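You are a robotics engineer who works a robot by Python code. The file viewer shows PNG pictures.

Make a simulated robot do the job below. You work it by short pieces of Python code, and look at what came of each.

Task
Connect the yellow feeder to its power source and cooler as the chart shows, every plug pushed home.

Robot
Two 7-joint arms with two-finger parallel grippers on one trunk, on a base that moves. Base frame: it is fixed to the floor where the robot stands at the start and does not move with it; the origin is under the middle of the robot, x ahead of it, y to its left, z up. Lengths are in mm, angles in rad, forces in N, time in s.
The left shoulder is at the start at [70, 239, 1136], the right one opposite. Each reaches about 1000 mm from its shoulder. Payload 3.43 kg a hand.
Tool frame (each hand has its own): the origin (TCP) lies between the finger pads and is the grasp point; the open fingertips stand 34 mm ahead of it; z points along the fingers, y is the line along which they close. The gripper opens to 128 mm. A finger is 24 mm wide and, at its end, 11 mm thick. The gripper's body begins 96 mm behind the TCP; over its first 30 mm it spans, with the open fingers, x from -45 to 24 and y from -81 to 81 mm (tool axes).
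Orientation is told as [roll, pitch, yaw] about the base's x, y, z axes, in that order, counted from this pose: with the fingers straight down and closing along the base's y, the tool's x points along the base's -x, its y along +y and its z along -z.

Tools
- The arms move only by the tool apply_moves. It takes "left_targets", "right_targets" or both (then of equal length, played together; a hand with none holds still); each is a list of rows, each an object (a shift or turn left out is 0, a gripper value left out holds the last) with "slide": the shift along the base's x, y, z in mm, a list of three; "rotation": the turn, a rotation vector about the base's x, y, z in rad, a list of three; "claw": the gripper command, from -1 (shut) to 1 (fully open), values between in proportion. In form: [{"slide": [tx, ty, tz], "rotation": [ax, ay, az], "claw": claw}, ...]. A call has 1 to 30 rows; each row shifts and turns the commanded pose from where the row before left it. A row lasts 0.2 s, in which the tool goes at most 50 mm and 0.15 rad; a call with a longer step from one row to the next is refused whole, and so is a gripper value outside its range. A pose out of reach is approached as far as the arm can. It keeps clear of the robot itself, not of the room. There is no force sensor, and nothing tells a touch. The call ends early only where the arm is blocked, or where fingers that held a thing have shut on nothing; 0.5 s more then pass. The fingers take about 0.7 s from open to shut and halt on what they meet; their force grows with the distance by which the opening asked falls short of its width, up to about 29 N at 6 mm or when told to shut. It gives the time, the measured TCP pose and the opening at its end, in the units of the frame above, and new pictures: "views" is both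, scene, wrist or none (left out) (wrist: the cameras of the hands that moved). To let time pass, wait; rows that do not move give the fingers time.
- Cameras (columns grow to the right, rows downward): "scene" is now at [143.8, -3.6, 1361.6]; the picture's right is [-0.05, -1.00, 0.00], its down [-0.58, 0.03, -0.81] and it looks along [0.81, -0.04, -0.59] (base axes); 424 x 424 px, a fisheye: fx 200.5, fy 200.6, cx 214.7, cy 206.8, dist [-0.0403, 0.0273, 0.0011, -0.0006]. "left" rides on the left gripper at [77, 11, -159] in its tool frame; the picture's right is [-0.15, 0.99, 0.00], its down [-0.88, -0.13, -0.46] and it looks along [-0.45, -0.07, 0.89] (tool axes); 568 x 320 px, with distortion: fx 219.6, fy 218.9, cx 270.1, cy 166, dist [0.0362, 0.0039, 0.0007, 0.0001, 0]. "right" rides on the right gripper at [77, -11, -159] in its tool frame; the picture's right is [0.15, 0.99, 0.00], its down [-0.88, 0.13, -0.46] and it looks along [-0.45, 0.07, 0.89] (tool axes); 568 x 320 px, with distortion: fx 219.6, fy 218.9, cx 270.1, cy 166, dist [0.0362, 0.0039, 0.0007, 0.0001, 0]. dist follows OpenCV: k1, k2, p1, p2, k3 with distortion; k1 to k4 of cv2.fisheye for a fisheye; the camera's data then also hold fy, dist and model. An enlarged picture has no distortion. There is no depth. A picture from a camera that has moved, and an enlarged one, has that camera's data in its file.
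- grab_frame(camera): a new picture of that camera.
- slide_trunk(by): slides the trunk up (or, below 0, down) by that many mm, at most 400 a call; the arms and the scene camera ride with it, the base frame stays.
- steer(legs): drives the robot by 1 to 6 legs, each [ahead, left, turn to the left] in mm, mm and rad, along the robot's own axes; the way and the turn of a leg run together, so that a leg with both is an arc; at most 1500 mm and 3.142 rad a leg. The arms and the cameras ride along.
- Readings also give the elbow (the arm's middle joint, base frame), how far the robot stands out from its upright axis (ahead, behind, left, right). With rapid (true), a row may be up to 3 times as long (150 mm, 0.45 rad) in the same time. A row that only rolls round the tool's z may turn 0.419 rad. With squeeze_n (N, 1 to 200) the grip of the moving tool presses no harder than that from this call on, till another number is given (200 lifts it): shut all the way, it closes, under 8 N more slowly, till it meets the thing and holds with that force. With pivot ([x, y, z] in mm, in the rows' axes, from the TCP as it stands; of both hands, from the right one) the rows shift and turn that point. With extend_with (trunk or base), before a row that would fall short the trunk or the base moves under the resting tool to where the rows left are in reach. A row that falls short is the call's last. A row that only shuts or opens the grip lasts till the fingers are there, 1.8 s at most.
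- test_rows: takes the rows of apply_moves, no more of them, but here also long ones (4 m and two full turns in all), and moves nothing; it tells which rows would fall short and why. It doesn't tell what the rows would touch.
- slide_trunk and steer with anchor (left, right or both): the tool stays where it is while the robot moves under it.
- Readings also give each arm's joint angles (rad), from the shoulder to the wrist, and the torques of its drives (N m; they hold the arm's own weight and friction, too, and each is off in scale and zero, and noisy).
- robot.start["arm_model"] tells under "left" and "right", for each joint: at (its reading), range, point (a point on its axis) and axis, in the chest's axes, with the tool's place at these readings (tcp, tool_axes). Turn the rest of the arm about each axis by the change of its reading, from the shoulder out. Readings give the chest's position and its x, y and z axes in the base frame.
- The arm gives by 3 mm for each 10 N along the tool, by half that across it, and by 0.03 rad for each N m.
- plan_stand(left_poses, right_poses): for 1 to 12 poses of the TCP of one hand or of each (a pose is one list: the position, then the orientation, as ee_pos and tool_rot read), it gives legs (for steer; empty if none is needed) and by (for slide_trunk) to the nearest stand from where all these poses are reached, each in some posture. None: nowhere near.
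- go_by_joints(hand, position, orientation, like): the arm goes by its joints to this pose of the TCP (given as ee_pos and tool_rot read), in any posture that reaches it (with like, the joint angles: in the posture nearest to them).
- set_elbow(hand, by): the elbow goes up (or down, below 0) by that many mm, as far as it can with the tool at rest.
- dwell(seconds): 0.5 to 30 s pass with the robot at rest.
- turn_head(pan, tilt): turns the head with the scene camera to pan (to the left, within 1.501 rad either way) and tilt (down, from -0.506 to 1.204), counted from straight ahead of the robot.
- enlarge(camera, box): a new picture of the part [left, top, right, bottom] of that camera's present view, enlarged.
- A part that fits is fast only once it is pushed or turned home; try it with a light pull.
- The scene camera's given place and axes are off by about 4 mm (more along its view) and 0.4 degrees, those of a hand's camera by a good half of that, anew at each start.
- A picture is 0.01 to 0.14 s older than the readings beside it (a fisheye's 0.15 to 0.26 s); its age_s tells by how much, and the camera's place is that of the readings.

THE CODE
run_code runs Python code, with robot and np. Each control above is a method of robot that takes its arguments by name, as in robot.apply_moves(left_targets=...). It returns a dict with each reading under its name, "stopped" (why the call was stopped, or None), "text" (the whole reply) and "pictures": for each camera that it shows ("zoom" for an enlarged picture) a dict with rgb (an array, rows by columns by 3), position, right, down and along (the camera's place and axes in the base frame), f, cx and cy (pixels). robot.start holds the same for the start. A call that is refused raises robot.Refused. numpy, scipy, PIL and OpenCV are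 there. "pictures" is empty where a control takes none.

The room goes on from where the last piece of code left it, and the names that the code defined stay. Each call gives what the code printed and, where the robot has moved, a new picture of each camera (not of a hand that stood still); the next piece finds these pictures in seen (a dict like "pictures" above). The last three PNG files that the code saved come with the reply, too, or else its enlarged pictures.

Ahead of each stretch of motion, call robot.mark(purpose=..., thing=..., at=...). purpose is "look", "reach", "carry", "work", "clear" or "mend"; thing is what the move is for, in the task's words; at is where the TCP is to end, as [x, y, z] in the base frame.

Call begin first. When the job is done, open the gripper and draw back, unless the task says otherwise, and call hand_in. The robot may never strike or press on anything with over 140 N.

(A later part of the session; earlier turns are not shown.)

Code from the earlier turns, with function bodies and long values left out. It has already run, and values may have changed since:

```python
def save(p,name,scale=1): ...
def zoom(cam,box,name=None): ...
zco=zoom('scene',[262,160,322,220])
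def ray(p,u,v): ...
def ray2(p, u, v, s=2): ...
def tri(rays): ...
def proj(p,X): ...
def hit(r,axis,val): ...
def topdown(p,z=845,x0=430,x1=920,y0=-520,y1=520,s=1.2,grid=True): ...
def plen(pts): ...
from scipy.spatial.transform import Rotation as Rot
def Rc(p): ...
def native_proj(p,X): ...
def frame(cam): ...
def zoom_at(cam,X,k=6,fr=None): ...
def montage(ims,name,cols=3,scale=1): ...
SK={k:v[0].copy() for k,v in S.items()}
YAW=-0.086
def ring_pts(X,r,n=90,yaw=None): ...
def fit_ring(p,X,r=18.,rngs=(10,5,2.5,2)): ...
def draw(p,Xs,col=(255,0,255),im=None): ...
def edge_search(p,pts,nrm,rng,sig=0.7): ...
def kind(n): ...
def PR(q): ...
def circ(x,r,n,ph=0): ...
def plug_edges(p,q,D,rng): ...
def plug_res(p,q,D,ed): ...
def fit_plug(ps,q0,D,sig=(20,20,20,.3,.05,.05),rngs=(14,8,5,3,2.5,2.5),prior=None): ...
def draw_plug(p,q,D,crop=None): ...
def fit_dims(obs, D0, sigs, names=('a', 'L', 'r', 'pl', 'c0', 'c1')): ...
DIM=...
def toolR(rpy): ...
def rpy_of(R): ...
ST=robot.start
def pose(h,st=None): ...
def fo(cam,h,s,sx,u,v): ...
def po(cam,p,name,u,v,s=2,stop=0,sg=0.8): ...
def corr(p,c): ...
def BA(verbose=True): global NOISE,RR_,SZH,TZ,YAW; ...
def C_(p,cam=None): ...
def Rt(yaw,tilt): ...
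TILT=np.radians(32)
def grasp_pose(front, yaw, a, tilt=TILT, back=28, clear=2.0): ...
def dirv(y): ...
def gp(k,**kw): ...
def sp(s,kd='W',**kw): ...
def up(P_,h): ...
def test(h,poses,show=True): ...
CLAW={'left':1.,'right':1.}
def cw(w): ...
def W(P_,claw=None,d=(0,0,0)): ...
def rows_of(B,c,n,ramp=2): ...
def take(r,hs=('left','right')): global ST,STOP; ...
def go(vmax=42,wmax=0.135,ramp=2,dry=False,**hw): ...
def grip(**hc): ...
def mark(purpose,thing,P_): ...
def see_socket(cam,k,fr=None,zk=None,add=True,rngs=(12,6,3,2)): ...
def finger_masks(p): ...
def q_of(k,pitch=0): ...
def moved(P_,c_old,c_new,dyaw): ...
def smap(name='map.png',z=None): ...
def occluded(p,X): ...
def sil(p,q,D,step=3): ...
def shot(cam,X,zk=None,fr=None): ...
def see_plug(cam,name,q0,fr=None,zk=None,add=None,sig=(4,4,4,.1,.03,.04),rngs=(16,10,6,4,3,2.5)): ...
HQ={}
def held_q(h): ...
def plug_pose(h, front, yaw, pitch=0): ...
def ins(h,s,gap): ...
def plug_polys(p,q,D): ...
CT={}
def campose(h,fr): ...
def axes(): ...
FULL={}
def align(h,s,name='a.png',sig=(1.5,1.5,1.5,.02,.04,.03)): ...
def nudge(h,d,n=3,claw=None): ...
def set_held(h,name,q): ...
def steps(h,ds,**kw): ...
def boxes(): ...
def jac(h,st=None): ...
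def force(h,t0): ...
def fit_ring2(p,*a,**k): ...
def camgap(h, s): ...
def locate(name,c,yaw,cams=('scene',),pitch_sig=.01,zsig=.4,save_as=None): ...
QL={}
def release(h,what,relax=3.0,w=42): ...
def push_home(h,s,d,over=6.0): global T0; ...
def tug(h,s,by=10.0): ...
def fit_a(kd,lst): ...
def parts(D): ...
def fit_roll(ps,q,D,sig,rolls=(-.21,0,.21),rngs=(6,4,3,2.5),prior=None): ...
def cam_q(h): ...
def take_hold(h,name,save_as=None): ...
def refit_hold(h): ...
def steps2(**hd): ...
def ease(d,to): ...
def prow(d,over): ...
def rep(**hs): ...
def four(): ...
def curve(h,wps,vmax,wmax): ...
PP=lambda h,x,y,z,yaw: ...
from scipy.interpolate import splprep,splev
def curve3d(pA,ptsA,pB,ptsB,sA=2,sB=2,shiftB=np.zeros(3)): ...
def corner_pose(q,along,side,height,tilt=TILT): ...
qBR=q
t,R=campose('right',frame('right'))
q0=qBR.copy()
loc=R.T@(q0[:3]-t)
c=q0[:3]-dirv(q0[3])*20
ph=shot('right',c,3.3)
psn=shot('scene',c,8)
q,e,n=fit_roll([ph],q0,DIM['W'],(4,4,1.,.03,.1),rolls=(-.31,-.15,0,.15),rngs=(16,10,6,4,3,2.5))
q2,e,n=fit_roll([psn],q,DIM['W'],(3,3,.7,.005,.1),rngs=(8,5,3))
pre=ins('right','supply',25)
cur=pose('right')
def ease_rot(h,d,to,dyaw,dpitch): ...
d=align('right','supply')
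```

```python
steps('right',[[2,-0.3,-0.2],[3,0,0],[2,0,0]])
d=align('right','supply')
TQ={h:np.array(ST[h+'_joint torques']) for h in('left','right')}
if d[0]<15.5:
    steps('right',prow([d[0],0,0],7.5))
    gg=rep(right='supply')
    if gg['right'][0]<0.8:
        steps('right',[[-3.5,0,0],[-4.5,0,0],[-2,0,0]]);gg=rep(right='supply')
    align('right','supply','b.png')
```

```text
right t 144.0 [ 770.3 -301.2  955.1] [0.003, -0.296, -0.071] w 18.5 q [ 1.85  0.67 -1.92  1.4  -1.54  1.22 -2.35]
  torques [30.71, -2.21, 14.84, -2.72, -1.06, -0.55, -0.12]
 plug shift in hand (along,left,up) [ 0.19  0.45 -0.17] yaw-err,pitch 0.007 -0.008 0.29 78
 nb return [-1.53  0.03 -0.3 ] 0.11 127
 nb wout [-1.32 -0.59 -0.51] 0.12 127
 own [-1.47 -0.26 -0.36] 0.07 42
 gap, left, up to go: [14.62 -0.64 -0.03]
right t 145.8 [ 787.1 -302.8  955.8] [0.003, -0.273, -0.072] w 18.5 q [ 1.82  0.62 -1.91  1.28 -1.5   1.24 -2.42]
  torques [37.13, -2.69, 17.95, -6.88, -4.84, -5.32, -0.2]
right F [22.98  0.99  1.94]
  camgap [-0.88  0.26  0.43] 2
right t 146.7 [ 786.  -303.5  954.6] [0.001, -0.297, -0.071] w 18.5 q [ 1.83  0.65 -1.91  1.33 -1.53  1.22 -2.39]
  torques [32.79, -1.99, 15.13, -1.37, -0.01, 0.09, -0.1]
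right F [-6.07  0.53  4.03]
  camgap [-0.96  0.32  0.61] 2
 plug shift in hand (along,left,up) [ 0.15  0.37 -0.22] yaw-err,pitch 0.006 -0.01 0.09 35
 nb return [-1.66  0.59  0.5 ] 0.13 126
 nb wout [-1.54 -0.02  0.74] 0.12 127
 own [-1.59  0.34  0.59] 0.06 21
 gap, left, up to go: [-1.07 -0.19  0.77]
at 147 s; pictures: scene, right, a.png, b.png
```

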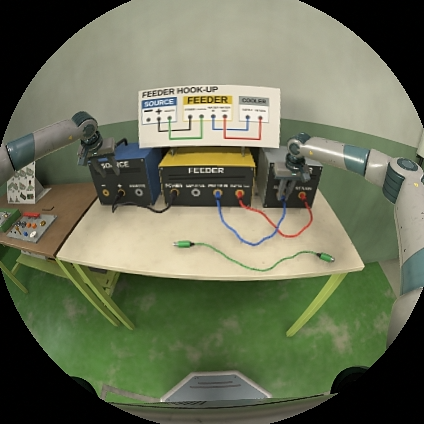

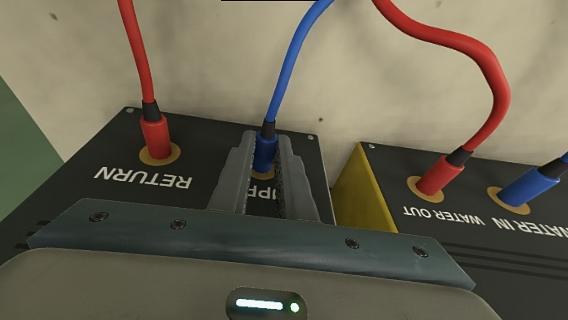

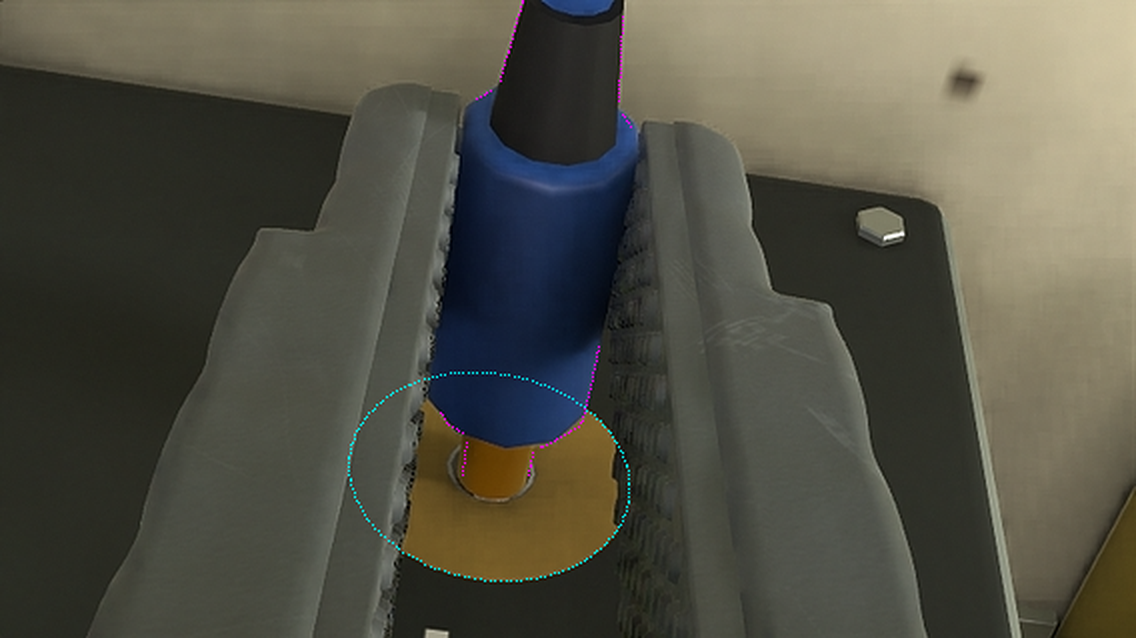

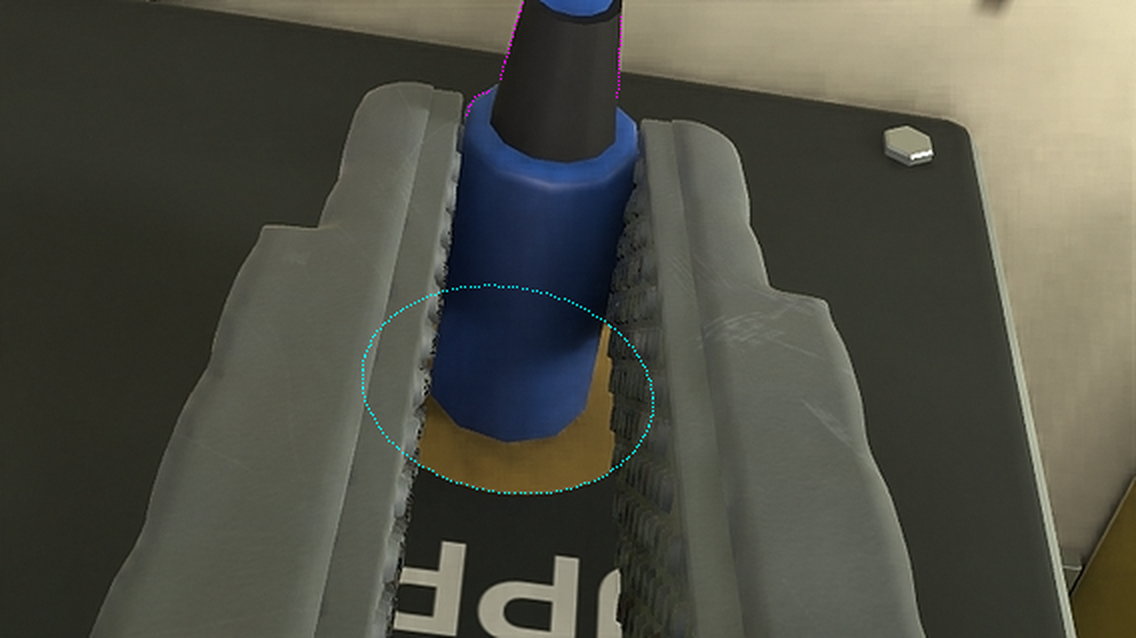

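```python
FULL['supply']='BR'
def seated(cam,s,fr=None):
    D=DIM[kind(FULL[s])];pc=shot(cam,SK[s]-dirv(YAW)*20,None if cam=='scene' else 4.5,fr)
    if pc is None:return
    X,e,n=fit_ring2(pc,SK[s],18.05,polys=plug_polys(pc,np.r_[SK[s],YAW,0,0],D),sig=1.)
    q,e2,n2=fit_roll([pc],np.r_[X,YAW,0,0],D,(3,.25,.25,.02,.02),rolls=(-.31,-.15,0,.15),rngs=(8,5,3,2.5))
    print(cam,s,'gap,left,up',axes()@(X-q[:3]),'yaw,pitch',round(q[3]-YAW,3),round(q[4],3),'fit',e,n,e2,n2)
    return draw(pc,ring_pts(X,18,120),(0,255,255),draw_plug(pc,q,D))
ims=[seated('right',s) for s in('win','wout','return')]+[seated('left',s) for s in('plus','power')]
montage(ims,'a.png',3)
pbs=C_(zoom('scene',[100,175,180,235]),'scene');pbl=C_(zoom('left',[0,0,320,130]),'left');save(pbs,'b.png',2);save(pbl,'c.png',2)
```

```text
right win gap,left,up [0.11 0.08 0.07] yaw,pitch 0.02 -0.018 fit 0.08 127 0.19 217
right wout gap,left,up [-0.06 -0.13 -0.01] yaw,pitch 0.002 0.012 fit 0.1 127 0.14 190
right return gap,left,up [ 0.15 -0.34  0.1 ] yaw,pitch -0.031 0.002 fit 0.11 126 0.22 179
left plus gap,left,up [ 1.15 -0.03  0.01] yaw,pitch -0.021 -0.007 fit 0.05 97 0.17 99
left power gap,left,up [ 0.51  0.04 -0.01] yaw,pitch 0.014 0.005 fit 0.08 97 0.16 103
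at 147 s; pictures: a.png, b.png, c.png
```

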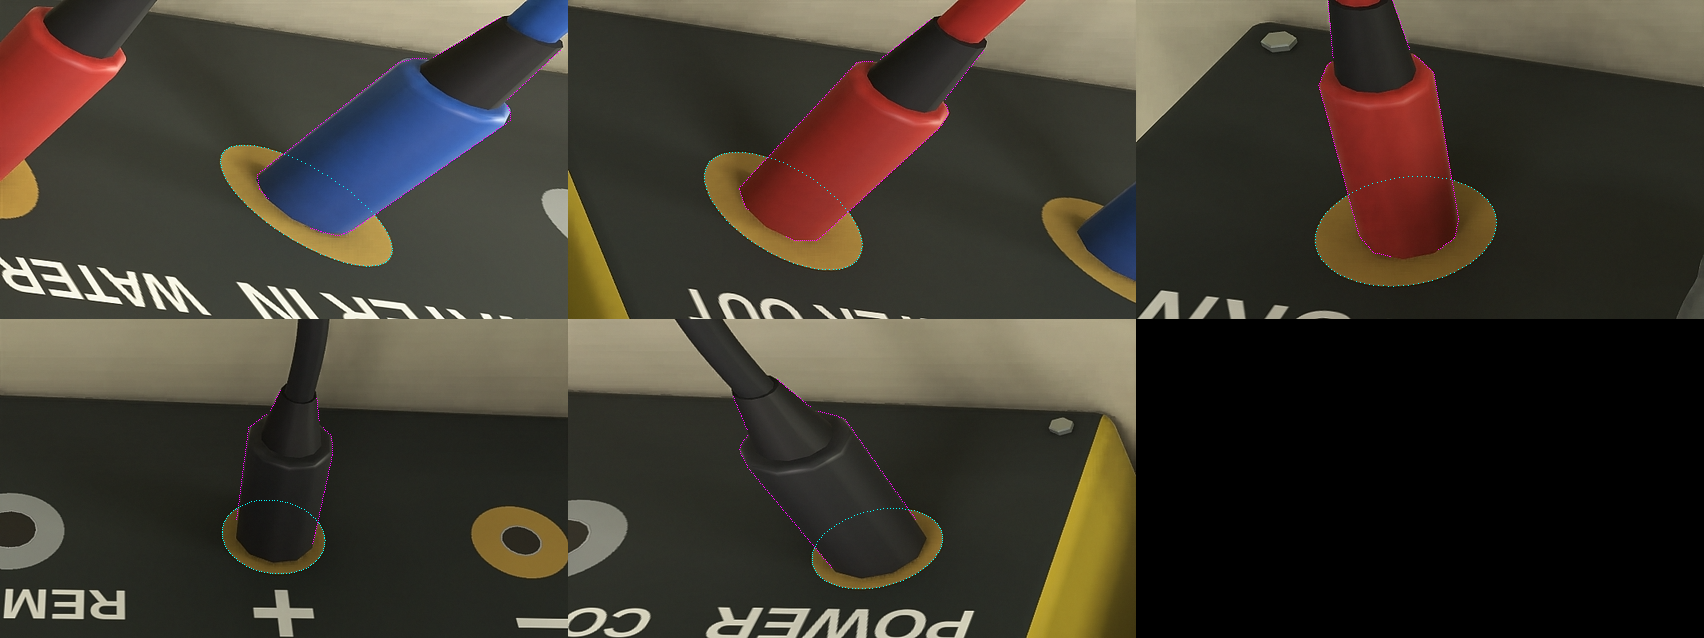

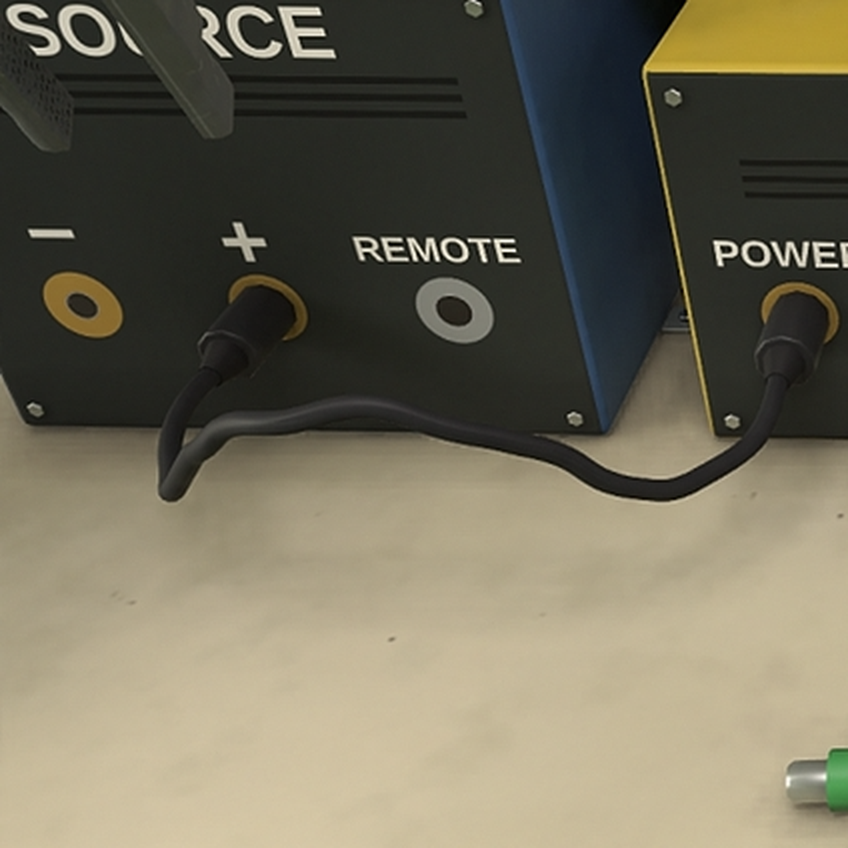

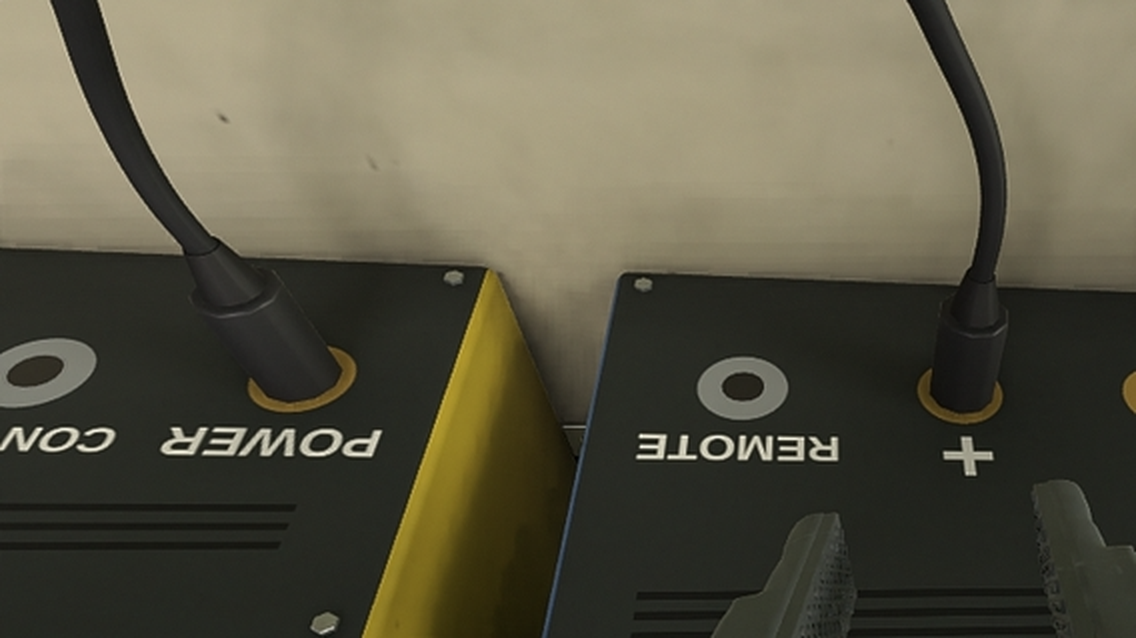

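```python
cl=[(185,460),(225,428),(275,422),(330,409),(380,410),(440,429),(500,442),(560,453),(610,481),(660,490),(710,472),(750,445)]
tck,u=splprep(np.array(cl,float).T,s=0);dv=np.array(splev(u,tck,der=1)).T
for X,e in curve3d(pbl,[(985,250),(992,190),(975,110),(950,45),(928,5)],pbs,[(210,375),(185,405),(172,440),(168,470),(171,492),(185,462),(205,440),(225,428),(275,422)]):print('left leg',X,e)
for X,e in curve3d(pbl,[(185,232),(140,170),(100,90),(75,10)],pbs,[(780,385),(772,420),(750,445),(710,472),(660,490),(610,481),(560,453),(500,442)]):print('right leg',X,e)
for uv in cl[1:8]:print(uv,[hit(ray2(pbs,*uv),0,x).round() for x in(640,670,700)])
locate('GL',(624,86),1.57,save_as='a.png');locate('GR',(517,-402),-2.1,save_as='b.png')
gL=gp('GL');gR=gp('GR',clear=1.5)
release('right','blue cable plug',relax=2.5,w=44)
WL=[np.r_[700,200,1100,0,-TILT,0.9,np.nan],np.r_[628,70,1050,0,-TILT,1.45,np.nan],W(gL,cw(44),(0,-3,45)),W(gL)]
WR=[W(pose('right'),None,(-12,1,48)),np.r_[610,-350,1010,0,-0.45,-1.35,np.nan],W(gR,cw(44),(2,2,42)),W(gR)]
mark('reach','green cable plugs',gR)
go(left=WL,right=WR,wmax=.145)
ims=[]
for h,k in(('left','GL'),('right','GR')):
    pc=shot(h,QL[k][:3]-PR(QL[k])[:,0]*20,3.5);q,e,n=fit_roll([pc],QL[k],DIM['G'],(4,4,.8,.1,.02),rngs=(18,10,6,4,3,2.5));print(k,q,q[:3]-QL[k][:3],e,n);QL[k]=q;ims.append(draw_plug(pc,q,DIM['G']))
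montage(ims,'c.png',2,1.4)
```

```text
left leg [841.82 402.69 884.54] [0.0, 0.0]
left leg [793.36 398.51 921.59] [0.01, 0.01]
left leg [766.63 391.36 923.21] [0.01, 0.01]
left leg [747.09 383.04 926.52] [0.02, 0.02]
left leg [737.8  376.89 925.09] [0.02, 0.02]
right leg [798.65 138.64 924.48] [0.02, 0.02]
right leg [779.66 138.94 922.36] [0.06, 0.06]
right leg [756.74 146.58 922.99] [0.03, 0.03]
right leg [736.4  158.31 925.59] [0.03, 0.03]
(225, 428) [array([ 640.,  290., 1021.]), array([ 670.,  307., 1000.]), array([700., 325., 979.])]
(275, 422) [array([ 640.,  273., 1023.]), array([ 670.,  289., 1002.]), array([700., 306., 982.])]
(330, 409) [array([ 640.,  253., 1027.]), array([ 670.,  269., 1007.]), array([700., 285., 987.])]
(380, 410) [array([ 640.,  237., 1026.]), array([ 670.,  252., 1006.]), array([700., 266., 986.])]
(440, 429) [array([ 640.,  219., 1018.]), array([670., 233., 997.]), array([700., 247., 976.])]
(500, 442) [array([ 640.,  201., 1012.]), array([670., 213., 990.]), array([700., 226., 969.])]
(560, 453) [array([ 640.,  182., 1006.]), array([670., 193., 985.]), array([700., 204., 963.])]
GL front [622.03 104.68 861.52] [1.568, -0.0, -0.008] 0.26 84
GR front [ 505.92 -415.91  861.49] [-2.163, -0.0, -0.0] 0.07 70
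right t 147.8 [ 785.3 -303.7  955.4] [0.003, -0.297, -0.071] w 43.9 q [ 1.83  0.64 -1.91  1.32 -1.53  1.22 -2.39]
left t 153.0 [619.8  67.7 884.9] [0.001, -0.564, 1.567] w 44.4 q [ 1.85  0.02 -2.14  1.44 -1.35  1.61 -0.29]
right t 153.0 [ 524.3 -387.4  886.2] [-0.004, -0.561, -2.163] w 43.9 q [ 1.91  0.76 -2.2   1.83 -1.43  1.69 -0.02]
  rows 20 err [-2.14 -1.14 -2.4 ] [0.001, -0.005, -0.001]
  rows 20 err [-1.61 -1.24 -0.57] [-0.004, -0.002, -0.0]
GL [623.28 106.13 861.71   1.57  -0.02  -0.01] [1.25 1.45 0.19] 0.15 125
GR [ 506.24 -418.37  860.76   -2.17   -0.01    0.  ] [ 0.31 -2.46 -0.72] 0.19 130
at 153 s; pictures: scene, right, left, a.png, b.png, c.png
```

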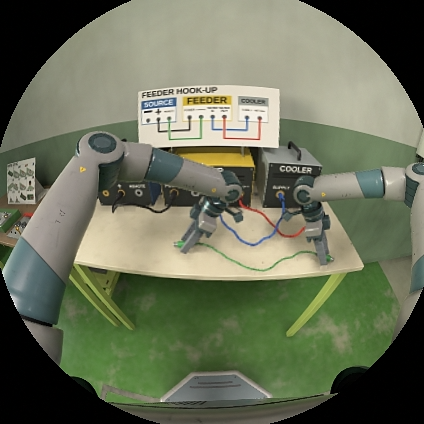

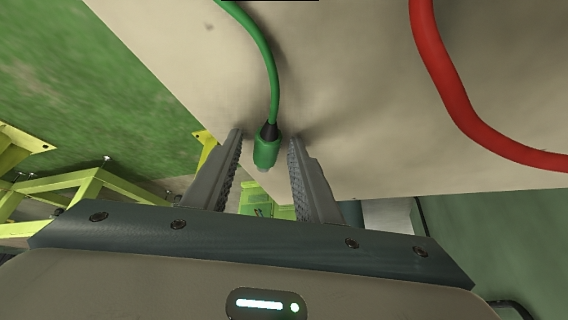

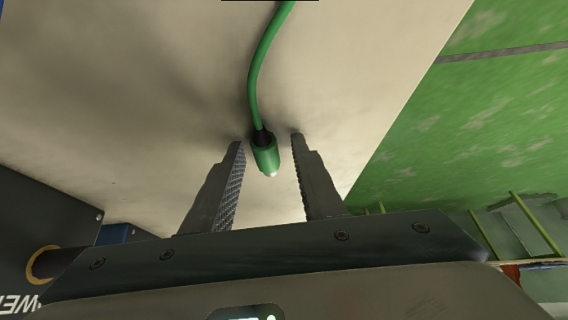

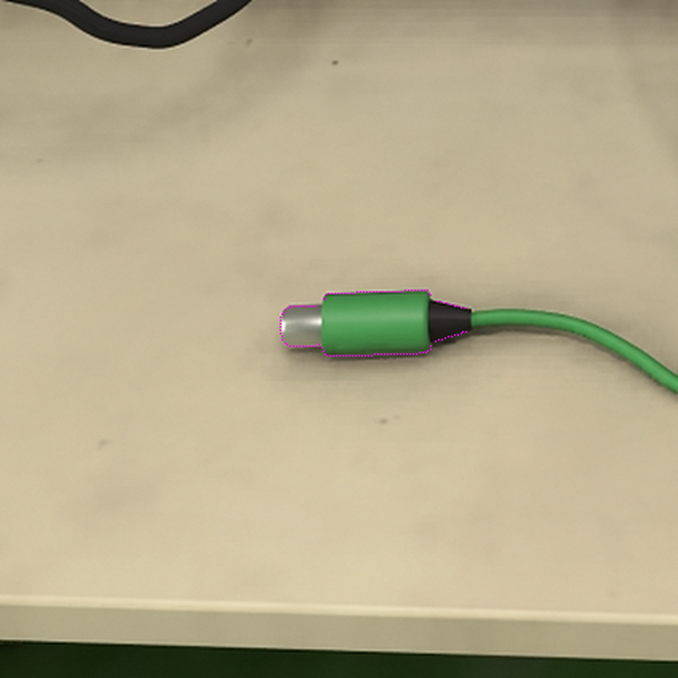

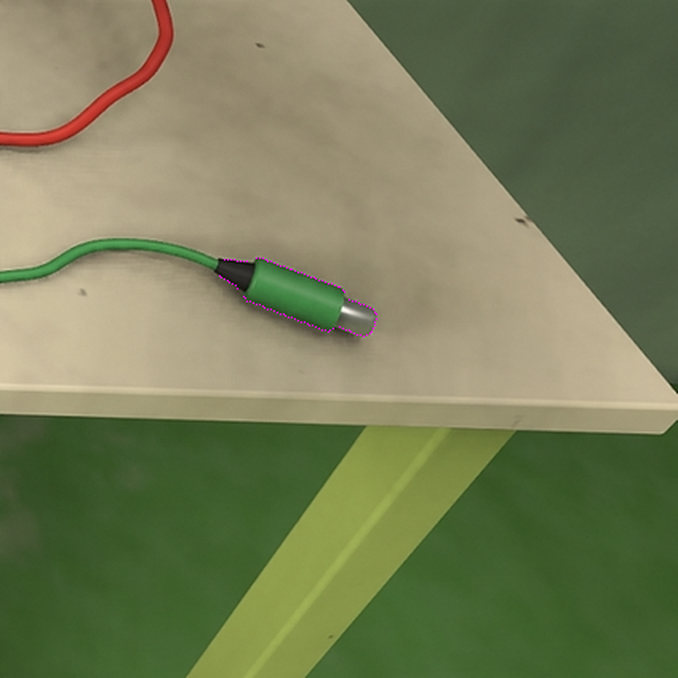

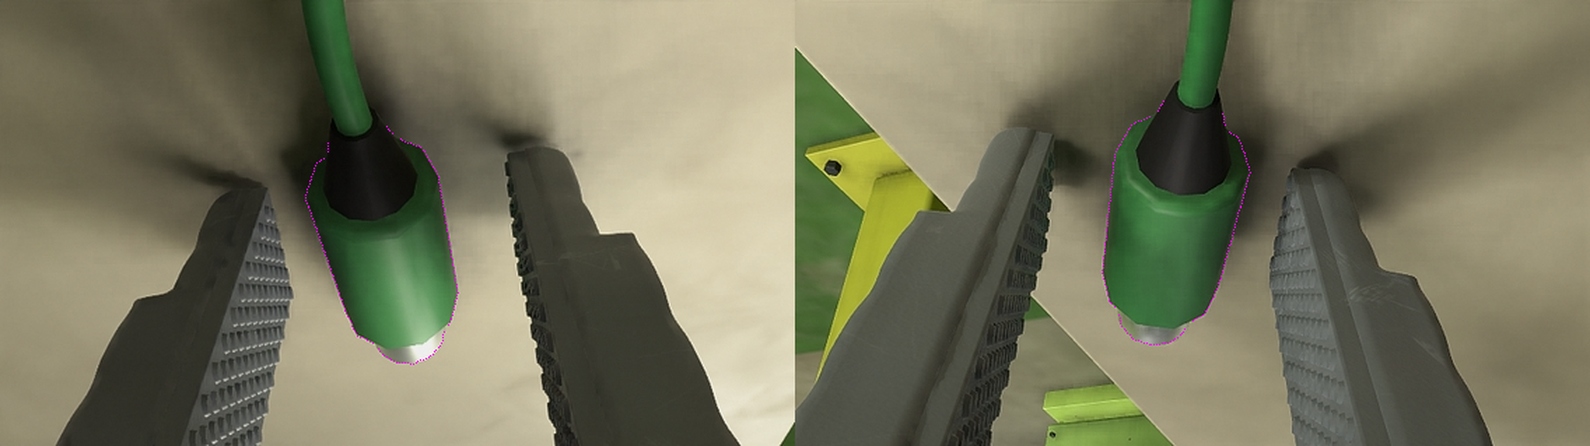

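```python
take(robot.apply_moves(left_targets=[{'slide':[1.5,1,1.5]},{'claw':-1}],right_targets=[{'slide':[0,0,0.3]},{'claw':-1}]));CLAW.update(left=-1,right=-1)
oa=take_hold('left','GL');ob=take_hold('right','GR');montage([oa[0],ob[0],seated('left','power')],'a.png',3,1)
preL=ins('left','remote',22);preR=ins('right','control',22)
WL=[W(pose('left'),None,(0,0,60)),PP('left',650,130,205,1.1),PP('left',750,240,222,0.45),PP('left',828,300,180,0.0),W(preL,None,(-11,1,22)),W(preL,None,(-6,.5,0)),W(preL)]
WR=[W(pose('right'),None,(4,4,55)),PP('right',585,-345,175,-1.4),PP('right',715,-180,205,-0.65),PP('right',800,10,165,-0.15),W(preR,None,(-11,0,20)),W(preR,None,(-6,.5,0)),W(preR)]
cs={h:curve(h,w,36,.14) for h,w in(('left',WL),('right',WR))};n=int(np.ceil(max(c[-1] for _,c in cs.values())+2));tr={}
for h,(B,c) in cs.items():
    t,R=pose(h);tr[h]=[]
    for r in rows_of(B,c,n):
        t=t+r['slide'];R=Rot.from_rotvec(r['rotation']).as_matrix()@R
        tr[h].append([t+R@x for x in(HQ[h][0]-HQ[h][1][:,0]*57,[0,0,-236],CT[h][0])])
A,B=np.array(tr['left']),np.array(tr['right']);print(n,'neck,wrist,cam distance');print(np.linalg.norm(A-B,axis=2).T.round());print(A[:,0].round().T)
go(left=WL,right=WR,vmax=36,wmax=.14,dry=True)
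```

```text
left t 154.5 [622.2  71.3 886. ] [0.005, -0.563, 1.566] w 21.7 q [ 1.85  0.02 -2.14  1.44 -1.35  1.61 -0.3 ]
right t 154.5 [ 524.7 -386.7  885.8] [-0.008, -0.558, -2.162] w 21.9 q [ 1.91  0.76 -2.2   1.83 -1.43  1.7  -0.02]
GL [623.03 109.39 861.55   1.57  -0.02  -0.02] h 11.5 0.23 70
in hand [-19.26  -0.1   41.67] axis [-0.856, 0.005, 0.516]
GR [ 503.31 -417.69  860.96   -2.17   -0.02   -0.  ] h 10.9 0.22 79
in hand [-19.34  -0.21  41.37] axis [-0.858, -0.006, 0.514]
left power gap,left,up [-0.46 -0.05 -0.04] yaw,pitch 0.002 -0.005 fit 0.14 47 0.16 65
24 neck,wrist,cam distance
[[433. 431. 425. 412. 401. 392. 384. 377. 368. 363. 361. 359. 357. 353. 347. 339. 331. 321. 307. 284. 267. 256. 254. 254.]
 [231. 229. 223. 207. 192. 183. 179. 178. 178. 183. 194. 208. 222. 237. 250. 262. 273. 283. 287. 275. 264. 257. 255. 255.]
 [179. 178. 172. 155. 142. 134. 133. 136. 140. 150. 167. 187. 207. 228. 248. 266. 283. 298. 307. 298. 289. 282. 280. 280.]]
[[ 622.  622.  622.  622.  622.  622.  623.  623.  625.  632.  644.  658.  672.  687.  703.  720.  738.  756.  771.  776.  779.  783.  787.  793.]
 [  53.   53.   53.   54.   56.   60.   66.   73.   83.  100.  123.  148.  173.  198.  221.  242.  264.  284.  300.  305.  308.  309.  308.  308.]
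 [ 867.  888.  917.  945.  973. 1002. 1028. 1047. 1057. 1062. 1066. 1069. 1071. 1072. 1072. 1068. 1060. 1048. 1030. 1002.  974.  946.  925.  924.]]
24 rows: every row is in reach
at 154 s; pictures: scene, right, left, a.png
```

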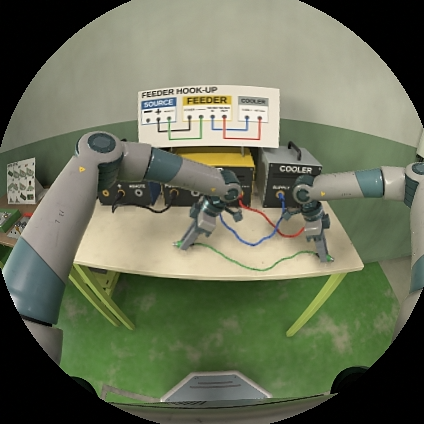

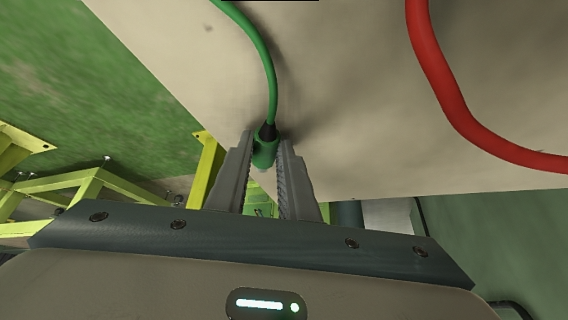

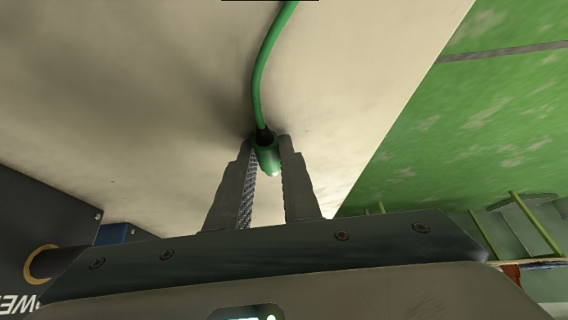

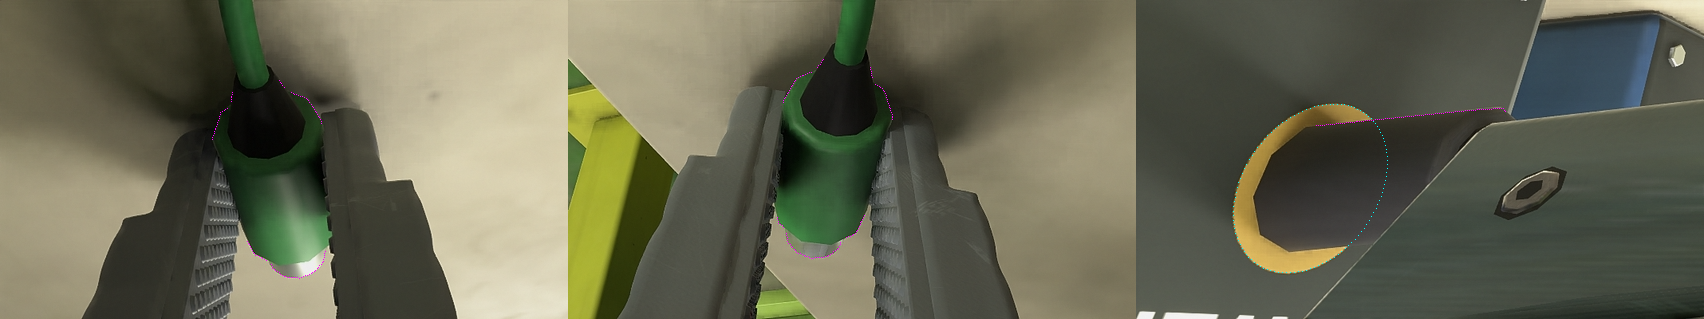

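```python
for h,k,o_ in(('left','GL',oa),('right','GR',ob)):
    pr=np.r_[o_[1][:2],TZ+11.4,o_[1][3],0,o_[1][5]];q,e,n=fit_plug([o_[2]],o_[1],DIM['G'],sig=(3,3,.6,.01,.002,.1),rngs=(4,3,2.5),prior=pr);print(q,e,n);set_held(h,k,q)
preL=ins('left','remote',22);preR=ins('right','control',22)
WL=[W(pose('left'),None,(0,2,60)),PP('left',650,135,205,1.1),PP('left',750,240,222,0.45),PP('left',828,300,180,0.0),W(preL,None,(-11,1,22)),W(preL,None,(-6,.5,0)),W(preL)]
WR=[W(pose('right'),None,(4,2,55)),PP('right',585,-375,175,-1.4),PP('right',715,-195,205,-0.65),PP('right',800,10,165,-0.15),W(preR,None,(-11,0,20)),W(preR,None,(-6,.5,0)),W(preR)]
mark('carry','green cable plugs to source REMOTE and feeder CONTROL',preR)
go(left=WL,right=WR,vmax=36,wmax=.14)
dL=align('left','remote','a.png',sig=(1.5,1.5,1.5,.02,.02,.1));dR=align('right','control','b.png',sig=(1.5,1.5,1.5,.02,.02,.1))
save(C_(zoom('scene',[95,150,225,250]),'scene'),'c.png',2)
```

```text
[622.86 108.16 862.21   1.57  -0.    -0.01] 0.44 70
in hand [-18.57   0.07  40.45] axis [-0.847, 0.006, 0.532]
[ 503.97 -416.48  861.78   -2.17   -0.     -0.01] 0.23 78
in hand [-18.61  -0.34  39.95] axis [-0.85, -0.008, 0.527]
left t 160.7 [812.8 307.2 949.8] [-0.01, -0.556, -0.074] w 21.7 q [ 1.83  0.72 -1.97  1.46 -1.72  0.93 -2.39]
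right t 160.7 [792.1  54.7 947.8] [0.002, -0.557, -0.086] w 21.7 q [ 1.78  0.03 -1.9   1.23 -1.82  1.19 -1.76]
  rows 25 err [-0.4   0.85  1.08] [-0.01, 0.005, 0.008]
  rows 25 err [-0.81  1.91 -0.66] [0.002, -0.002, -0.004]
 plug shift in hand (along,left,up) [ 0.27  0.15 -0.25] yaw-err,pitch 0.015 -0.009 0.24 80
 nb plus [ 0.46 -0.73 -0.7 ] 0.1 119
 nb power [ 0.83 -0.13 -0.95] 0.14 101
 own [ 0.51 -0.6  -0.85] 0.09 46
 gap, left, up to go: [22.82 -0.73 -0.67]
 plug shift in hand (along,left,up) [ 1.03 -0.12 -0.68] yaw-err,pitch -0.017 -0.016 0.26 85
 nb win [-1.68  0.69 -0.41] 0.15 140
 nb power [-1.55  0.55 -0.51] 0.14 101
 own [-1.66  0.52 -0.59] 0.1 49
 gap, left, up to go: [21.26 -2.    0.46]
at 161 s; pictures: scene, right, left, a.png, b.png, c.png
```

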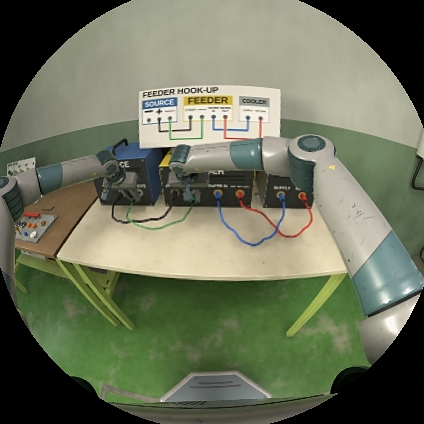

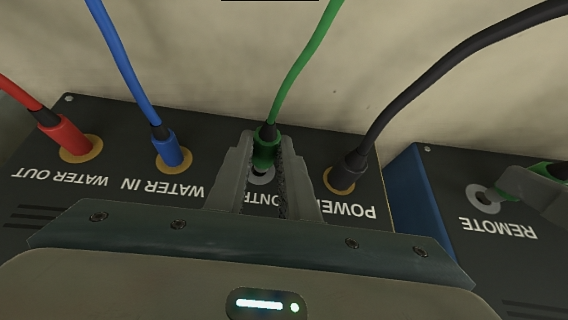

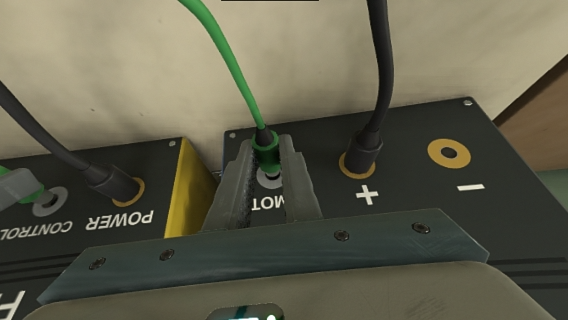

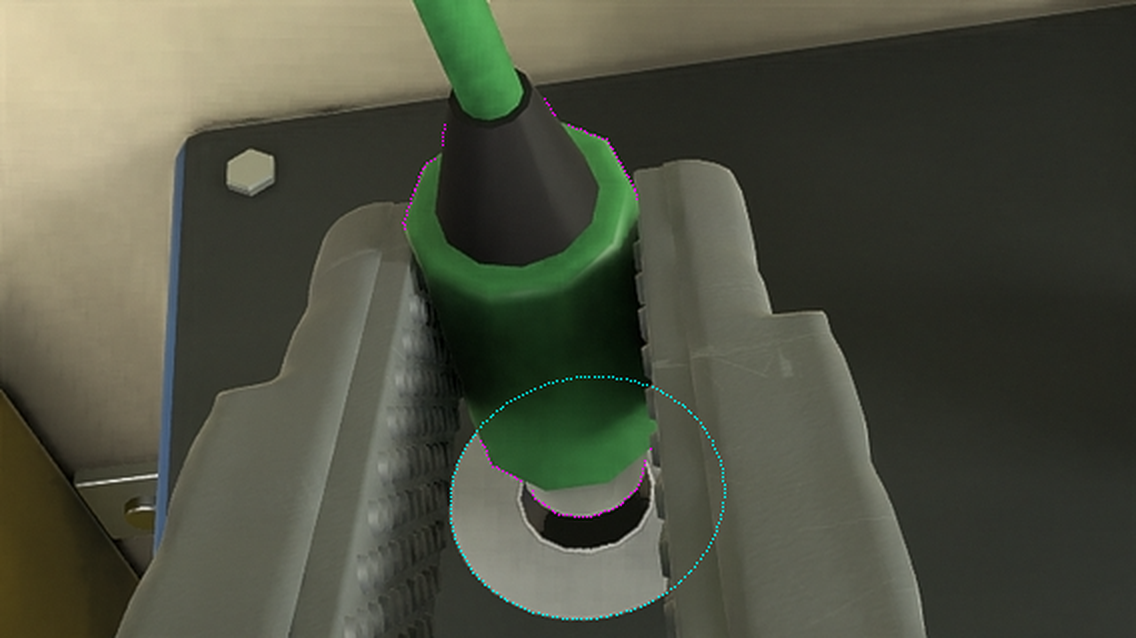

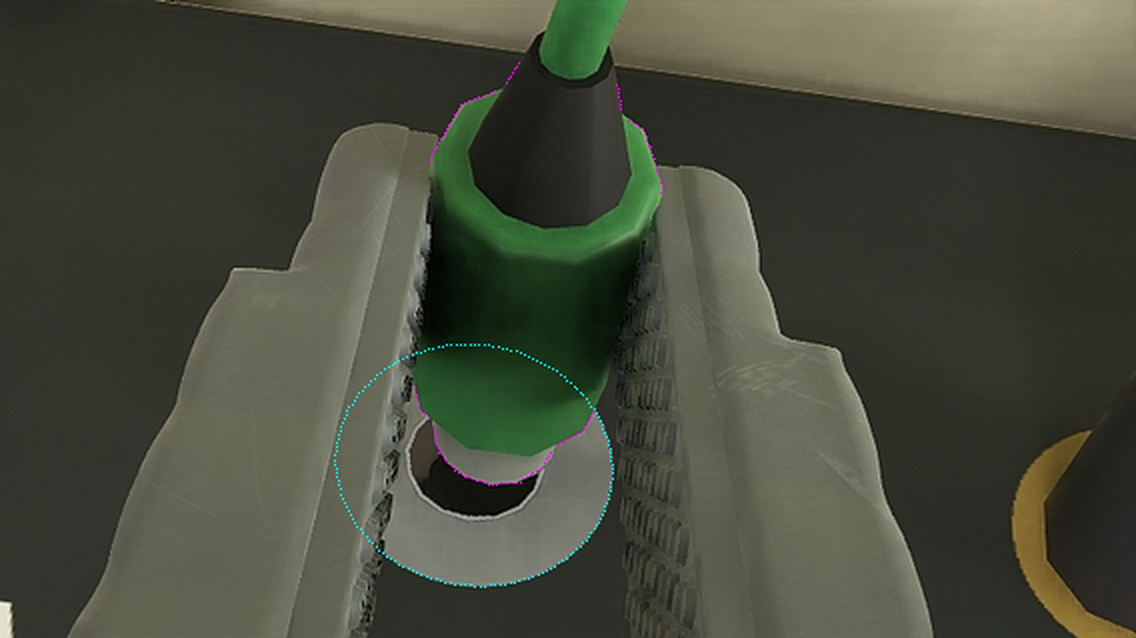

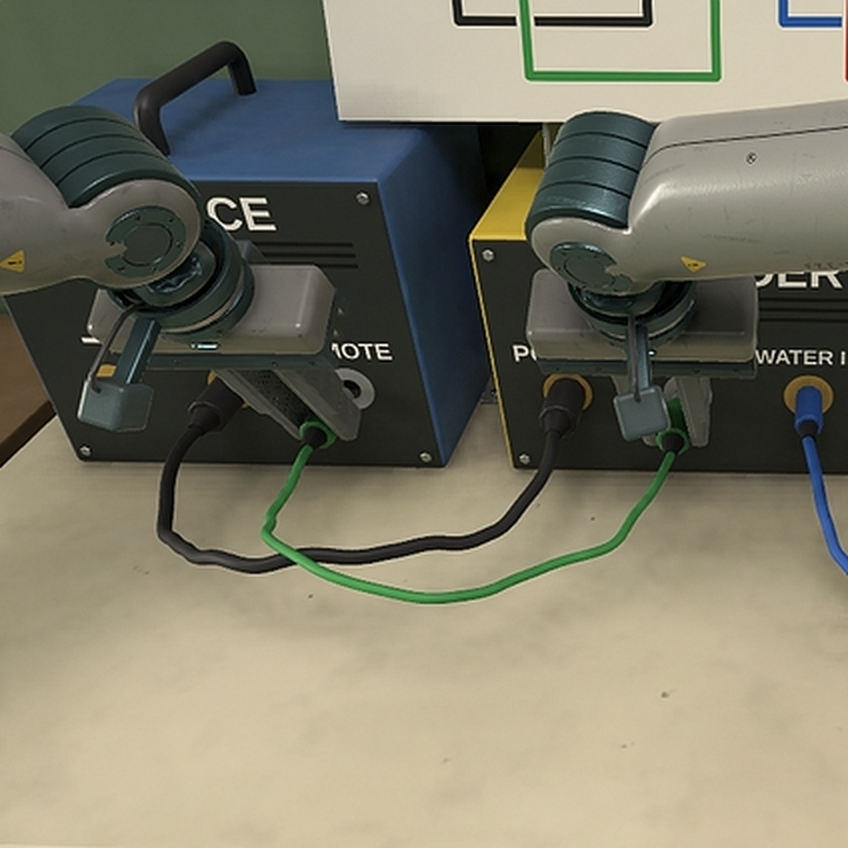

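```python
mark('work','green cable plugs into source REMOTE and feeder CONTROL',ins('right','control',0))
steps2(left=ease(dL+[0,-0.3,0.3],18),right=ease(dR+[0,0.5,0],18))
SG=(1.5,1.5,1.5,.02,.02,.1)
dL=align('left','remote','a.png',sig=SG);dR=align('right','control','a.png',sig=SG)
montage([shot('right',SK['remote']-dirv(YAW)*10,6),shot('left',SK['control']-dirv(YAW)*10,6),shot('left',SK['remote']-dirv(YAW)*25,4.5),shot('right',SK['control']-dirv(YAW)*25,4.5)],'a.png',2,1.3)
montage([seated('left','plus'),seated('left','power'),seated('right','power'),seated('right','win')],'b.png',2,1.3)
```

```text
left t 161.5 [817.6 306.1 947.3] [-0.011, -0.556, -0.074] w 21.7 q [ 1.82  0.71 -1.97  1.44 -1.72  0.93 -2.4 ]
right t 161.5 [796.1  52.7 949.5] [0.002, -0.556, -0.086] w 21.7 q [ 1.78  0.03 -1.9   1.22 -1.81  1.19 -1.77]
 plug shift in hand (along,left,up) [ 0.79  0.06 -0.53] yaw-err,pitch 0.011 -0.012 0.3 93
 nb plus [-0.93 -1.96 -1.16] 0.13 107
 nb power [-1.04 -1.32 -1.05] 0.13 101
 own [-0.98 -1.84 -1.21] 0.08 41
 gap, left, up to go: [17.48  0.3   0.89]
 plug shift in hand (along,left,up) [ 0.9  -0.09 -0.59] yaw-err,pitch -0.016 -0.014 0.31 86
 nb win [-2.46  1.93  0.36] 0.15 140
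 nb power [-2.27  1.81  0.49] 0.15 98
 own [-2.41  1.78  0.29] 0.11 46
 gap, left, up to go: [17.98  0.27 -0.79]
left plus gap,left,up [ 0.95 -0.18  0.1 ] yaw,pitch -0.017 -0.015 fit 0.11 105 0.17 162
left power gap,left,up [ 0.51  0.09 -0.03] yaw,pitch 0.013 -0.004 fit 0.12 99 0.11 182
right power gap,left,up [0.3  0.28 0.04] yaw,pitch 0.016 -0.012 fit 0.13 97 0.15 145
right win gap,left,up [ 0.52  0.14 -0.02] yaw,pitch 0.014 -0.011 fit 0.14 139 0.12 148
at 162 s; pictures: scene, right, left, a.png, b.png
```

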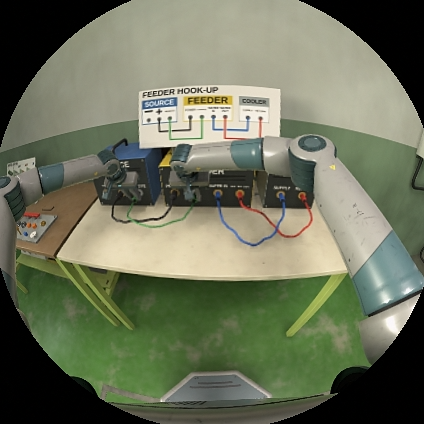

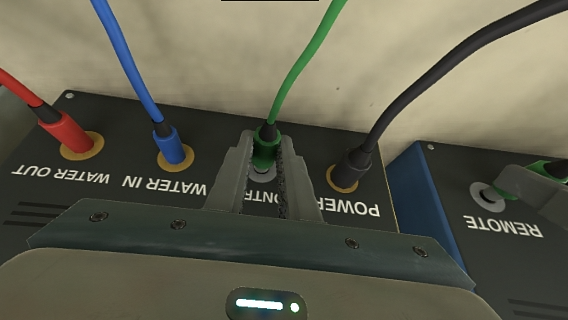

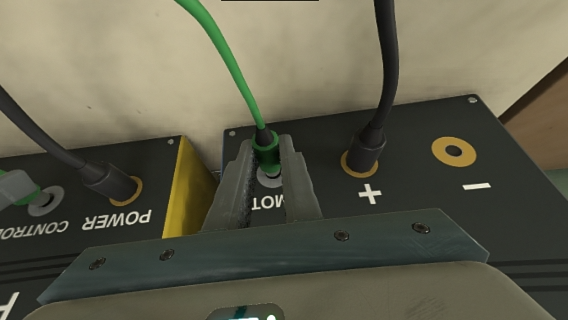

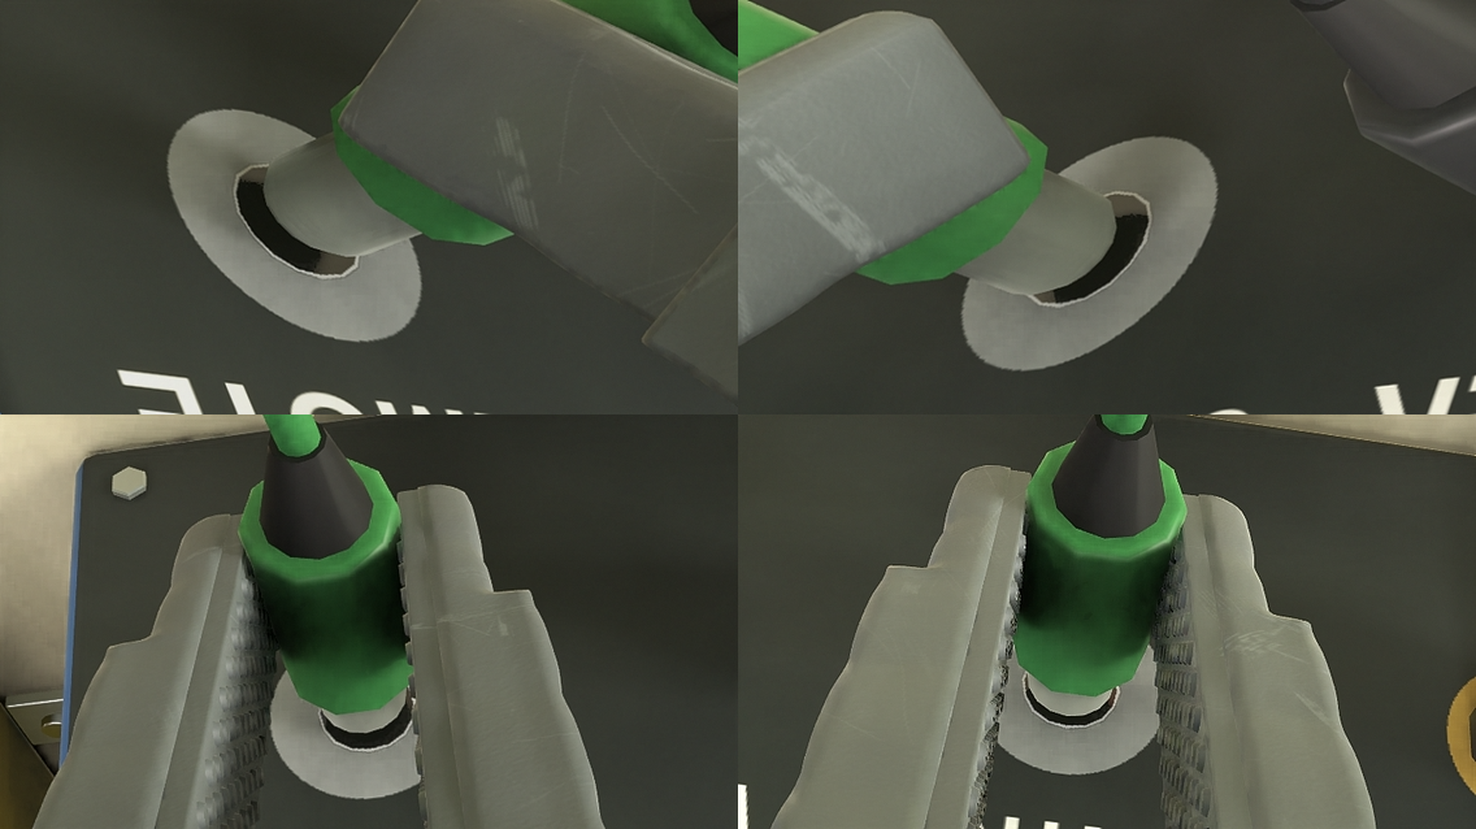

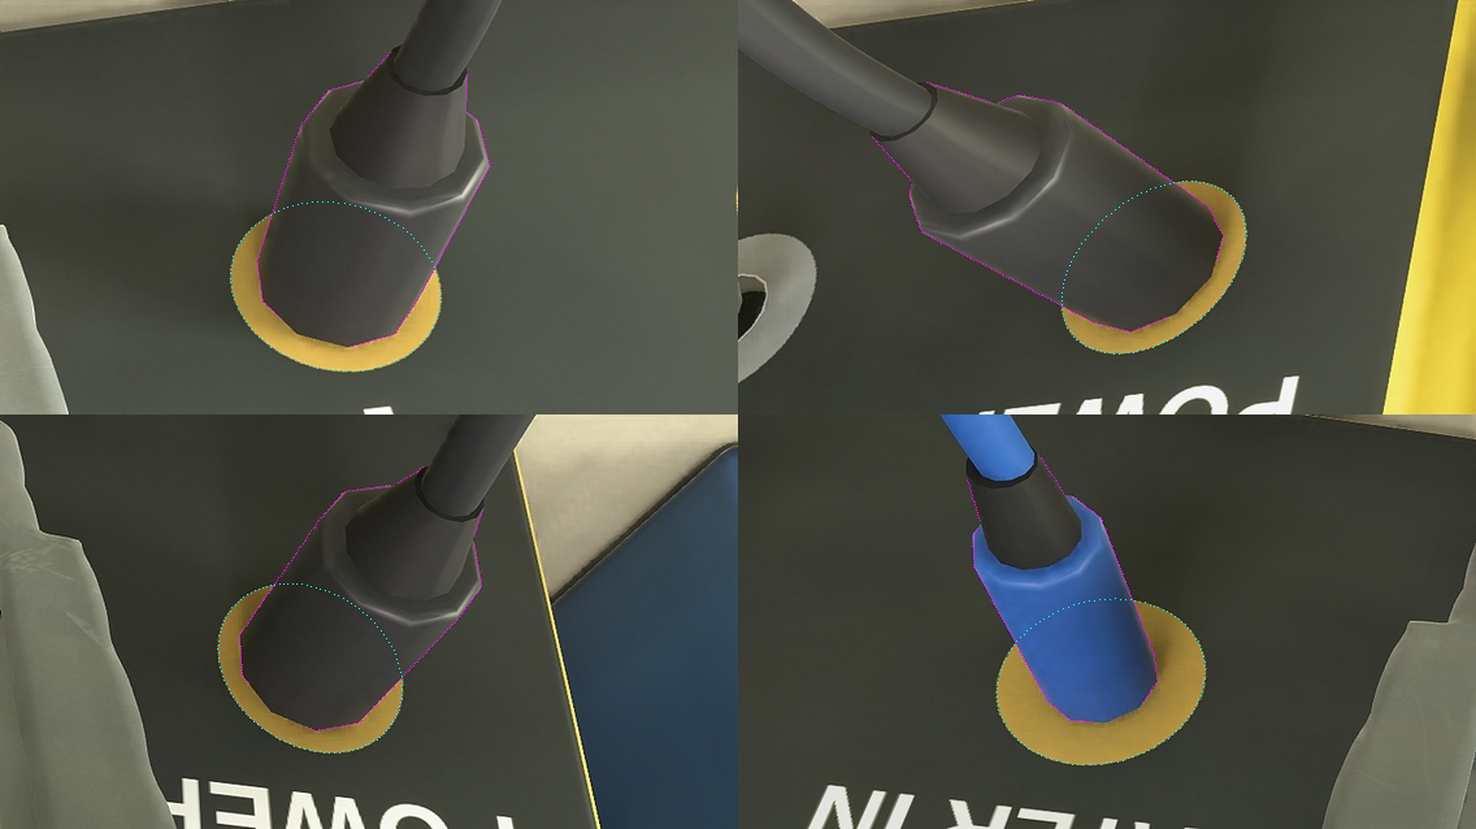

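```python
TQ={h:np.array(ST[h+'_joint torques']) for h in('left','right')}
steps2(left=prow(dL+[0.5,0,-0.1],8),right=prow(dR+[0.5,0,0.3],8))
gg=rep(left='remote',right='control')
def four(): montage([shot('right',SK['remote']-dirv(YAW)*10,6),shot('left',SK['control']-dirv(YAW)*10,6),shot('left',SK['remote']-dirv(YAW)*15,4.5),shot('right',SK['control']-dirv(YAW)*15,4.5)],'a.png',2,1.3)
FULL['remote']='GL';FULL['control']='GR'
montage([seated('right','remote'),seated('left','control'),seated('left','remote'),seated('right','control')],'a.png',2,1.3)
```

```text
left t 163.1 [835.9 305.1 949.6] [-0.008, -0.537, -0.077] w 21.6 q [ 1.81  0.65 -1.97  1.31 -1.63  0.93 -2.49]
right t 163.1 [814.   52.1 949.9] [-0.003, -0.542, -0.083] w 21.7 q [ 1.76 -0.   -1.89  1.08 -1.78  1.18 -1.88]
left F [14.67  0.53  4.21]
  camgap [-0.38  0.05 -0.14] 2
right F [21.71  6.96  1.28]
  camgap [ 0.62 -0.12 -0.56] 2
right remote gap,left,up [-0.02  0.01  0.02] yaw,pitch -0.008 0.025 fit 0.08 77 0.19 89
left control gap,left,up [ 0.32  0.06 -0.08] yaw,pitch 0.004 0.008 fit 0.09 85 0.05 17
left remote gap,left,up [-0.48  0.13  0.08] yaw,pitch 0.004 0.009 fit 0.08 26 0.28 63
right control gap,left,up [0.77 0.01 0.03] yaw,pitch -0.021 0.014 fit 0.07 29 0.21 49
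at 163 s; pictures: scene, right, left, a.png
```

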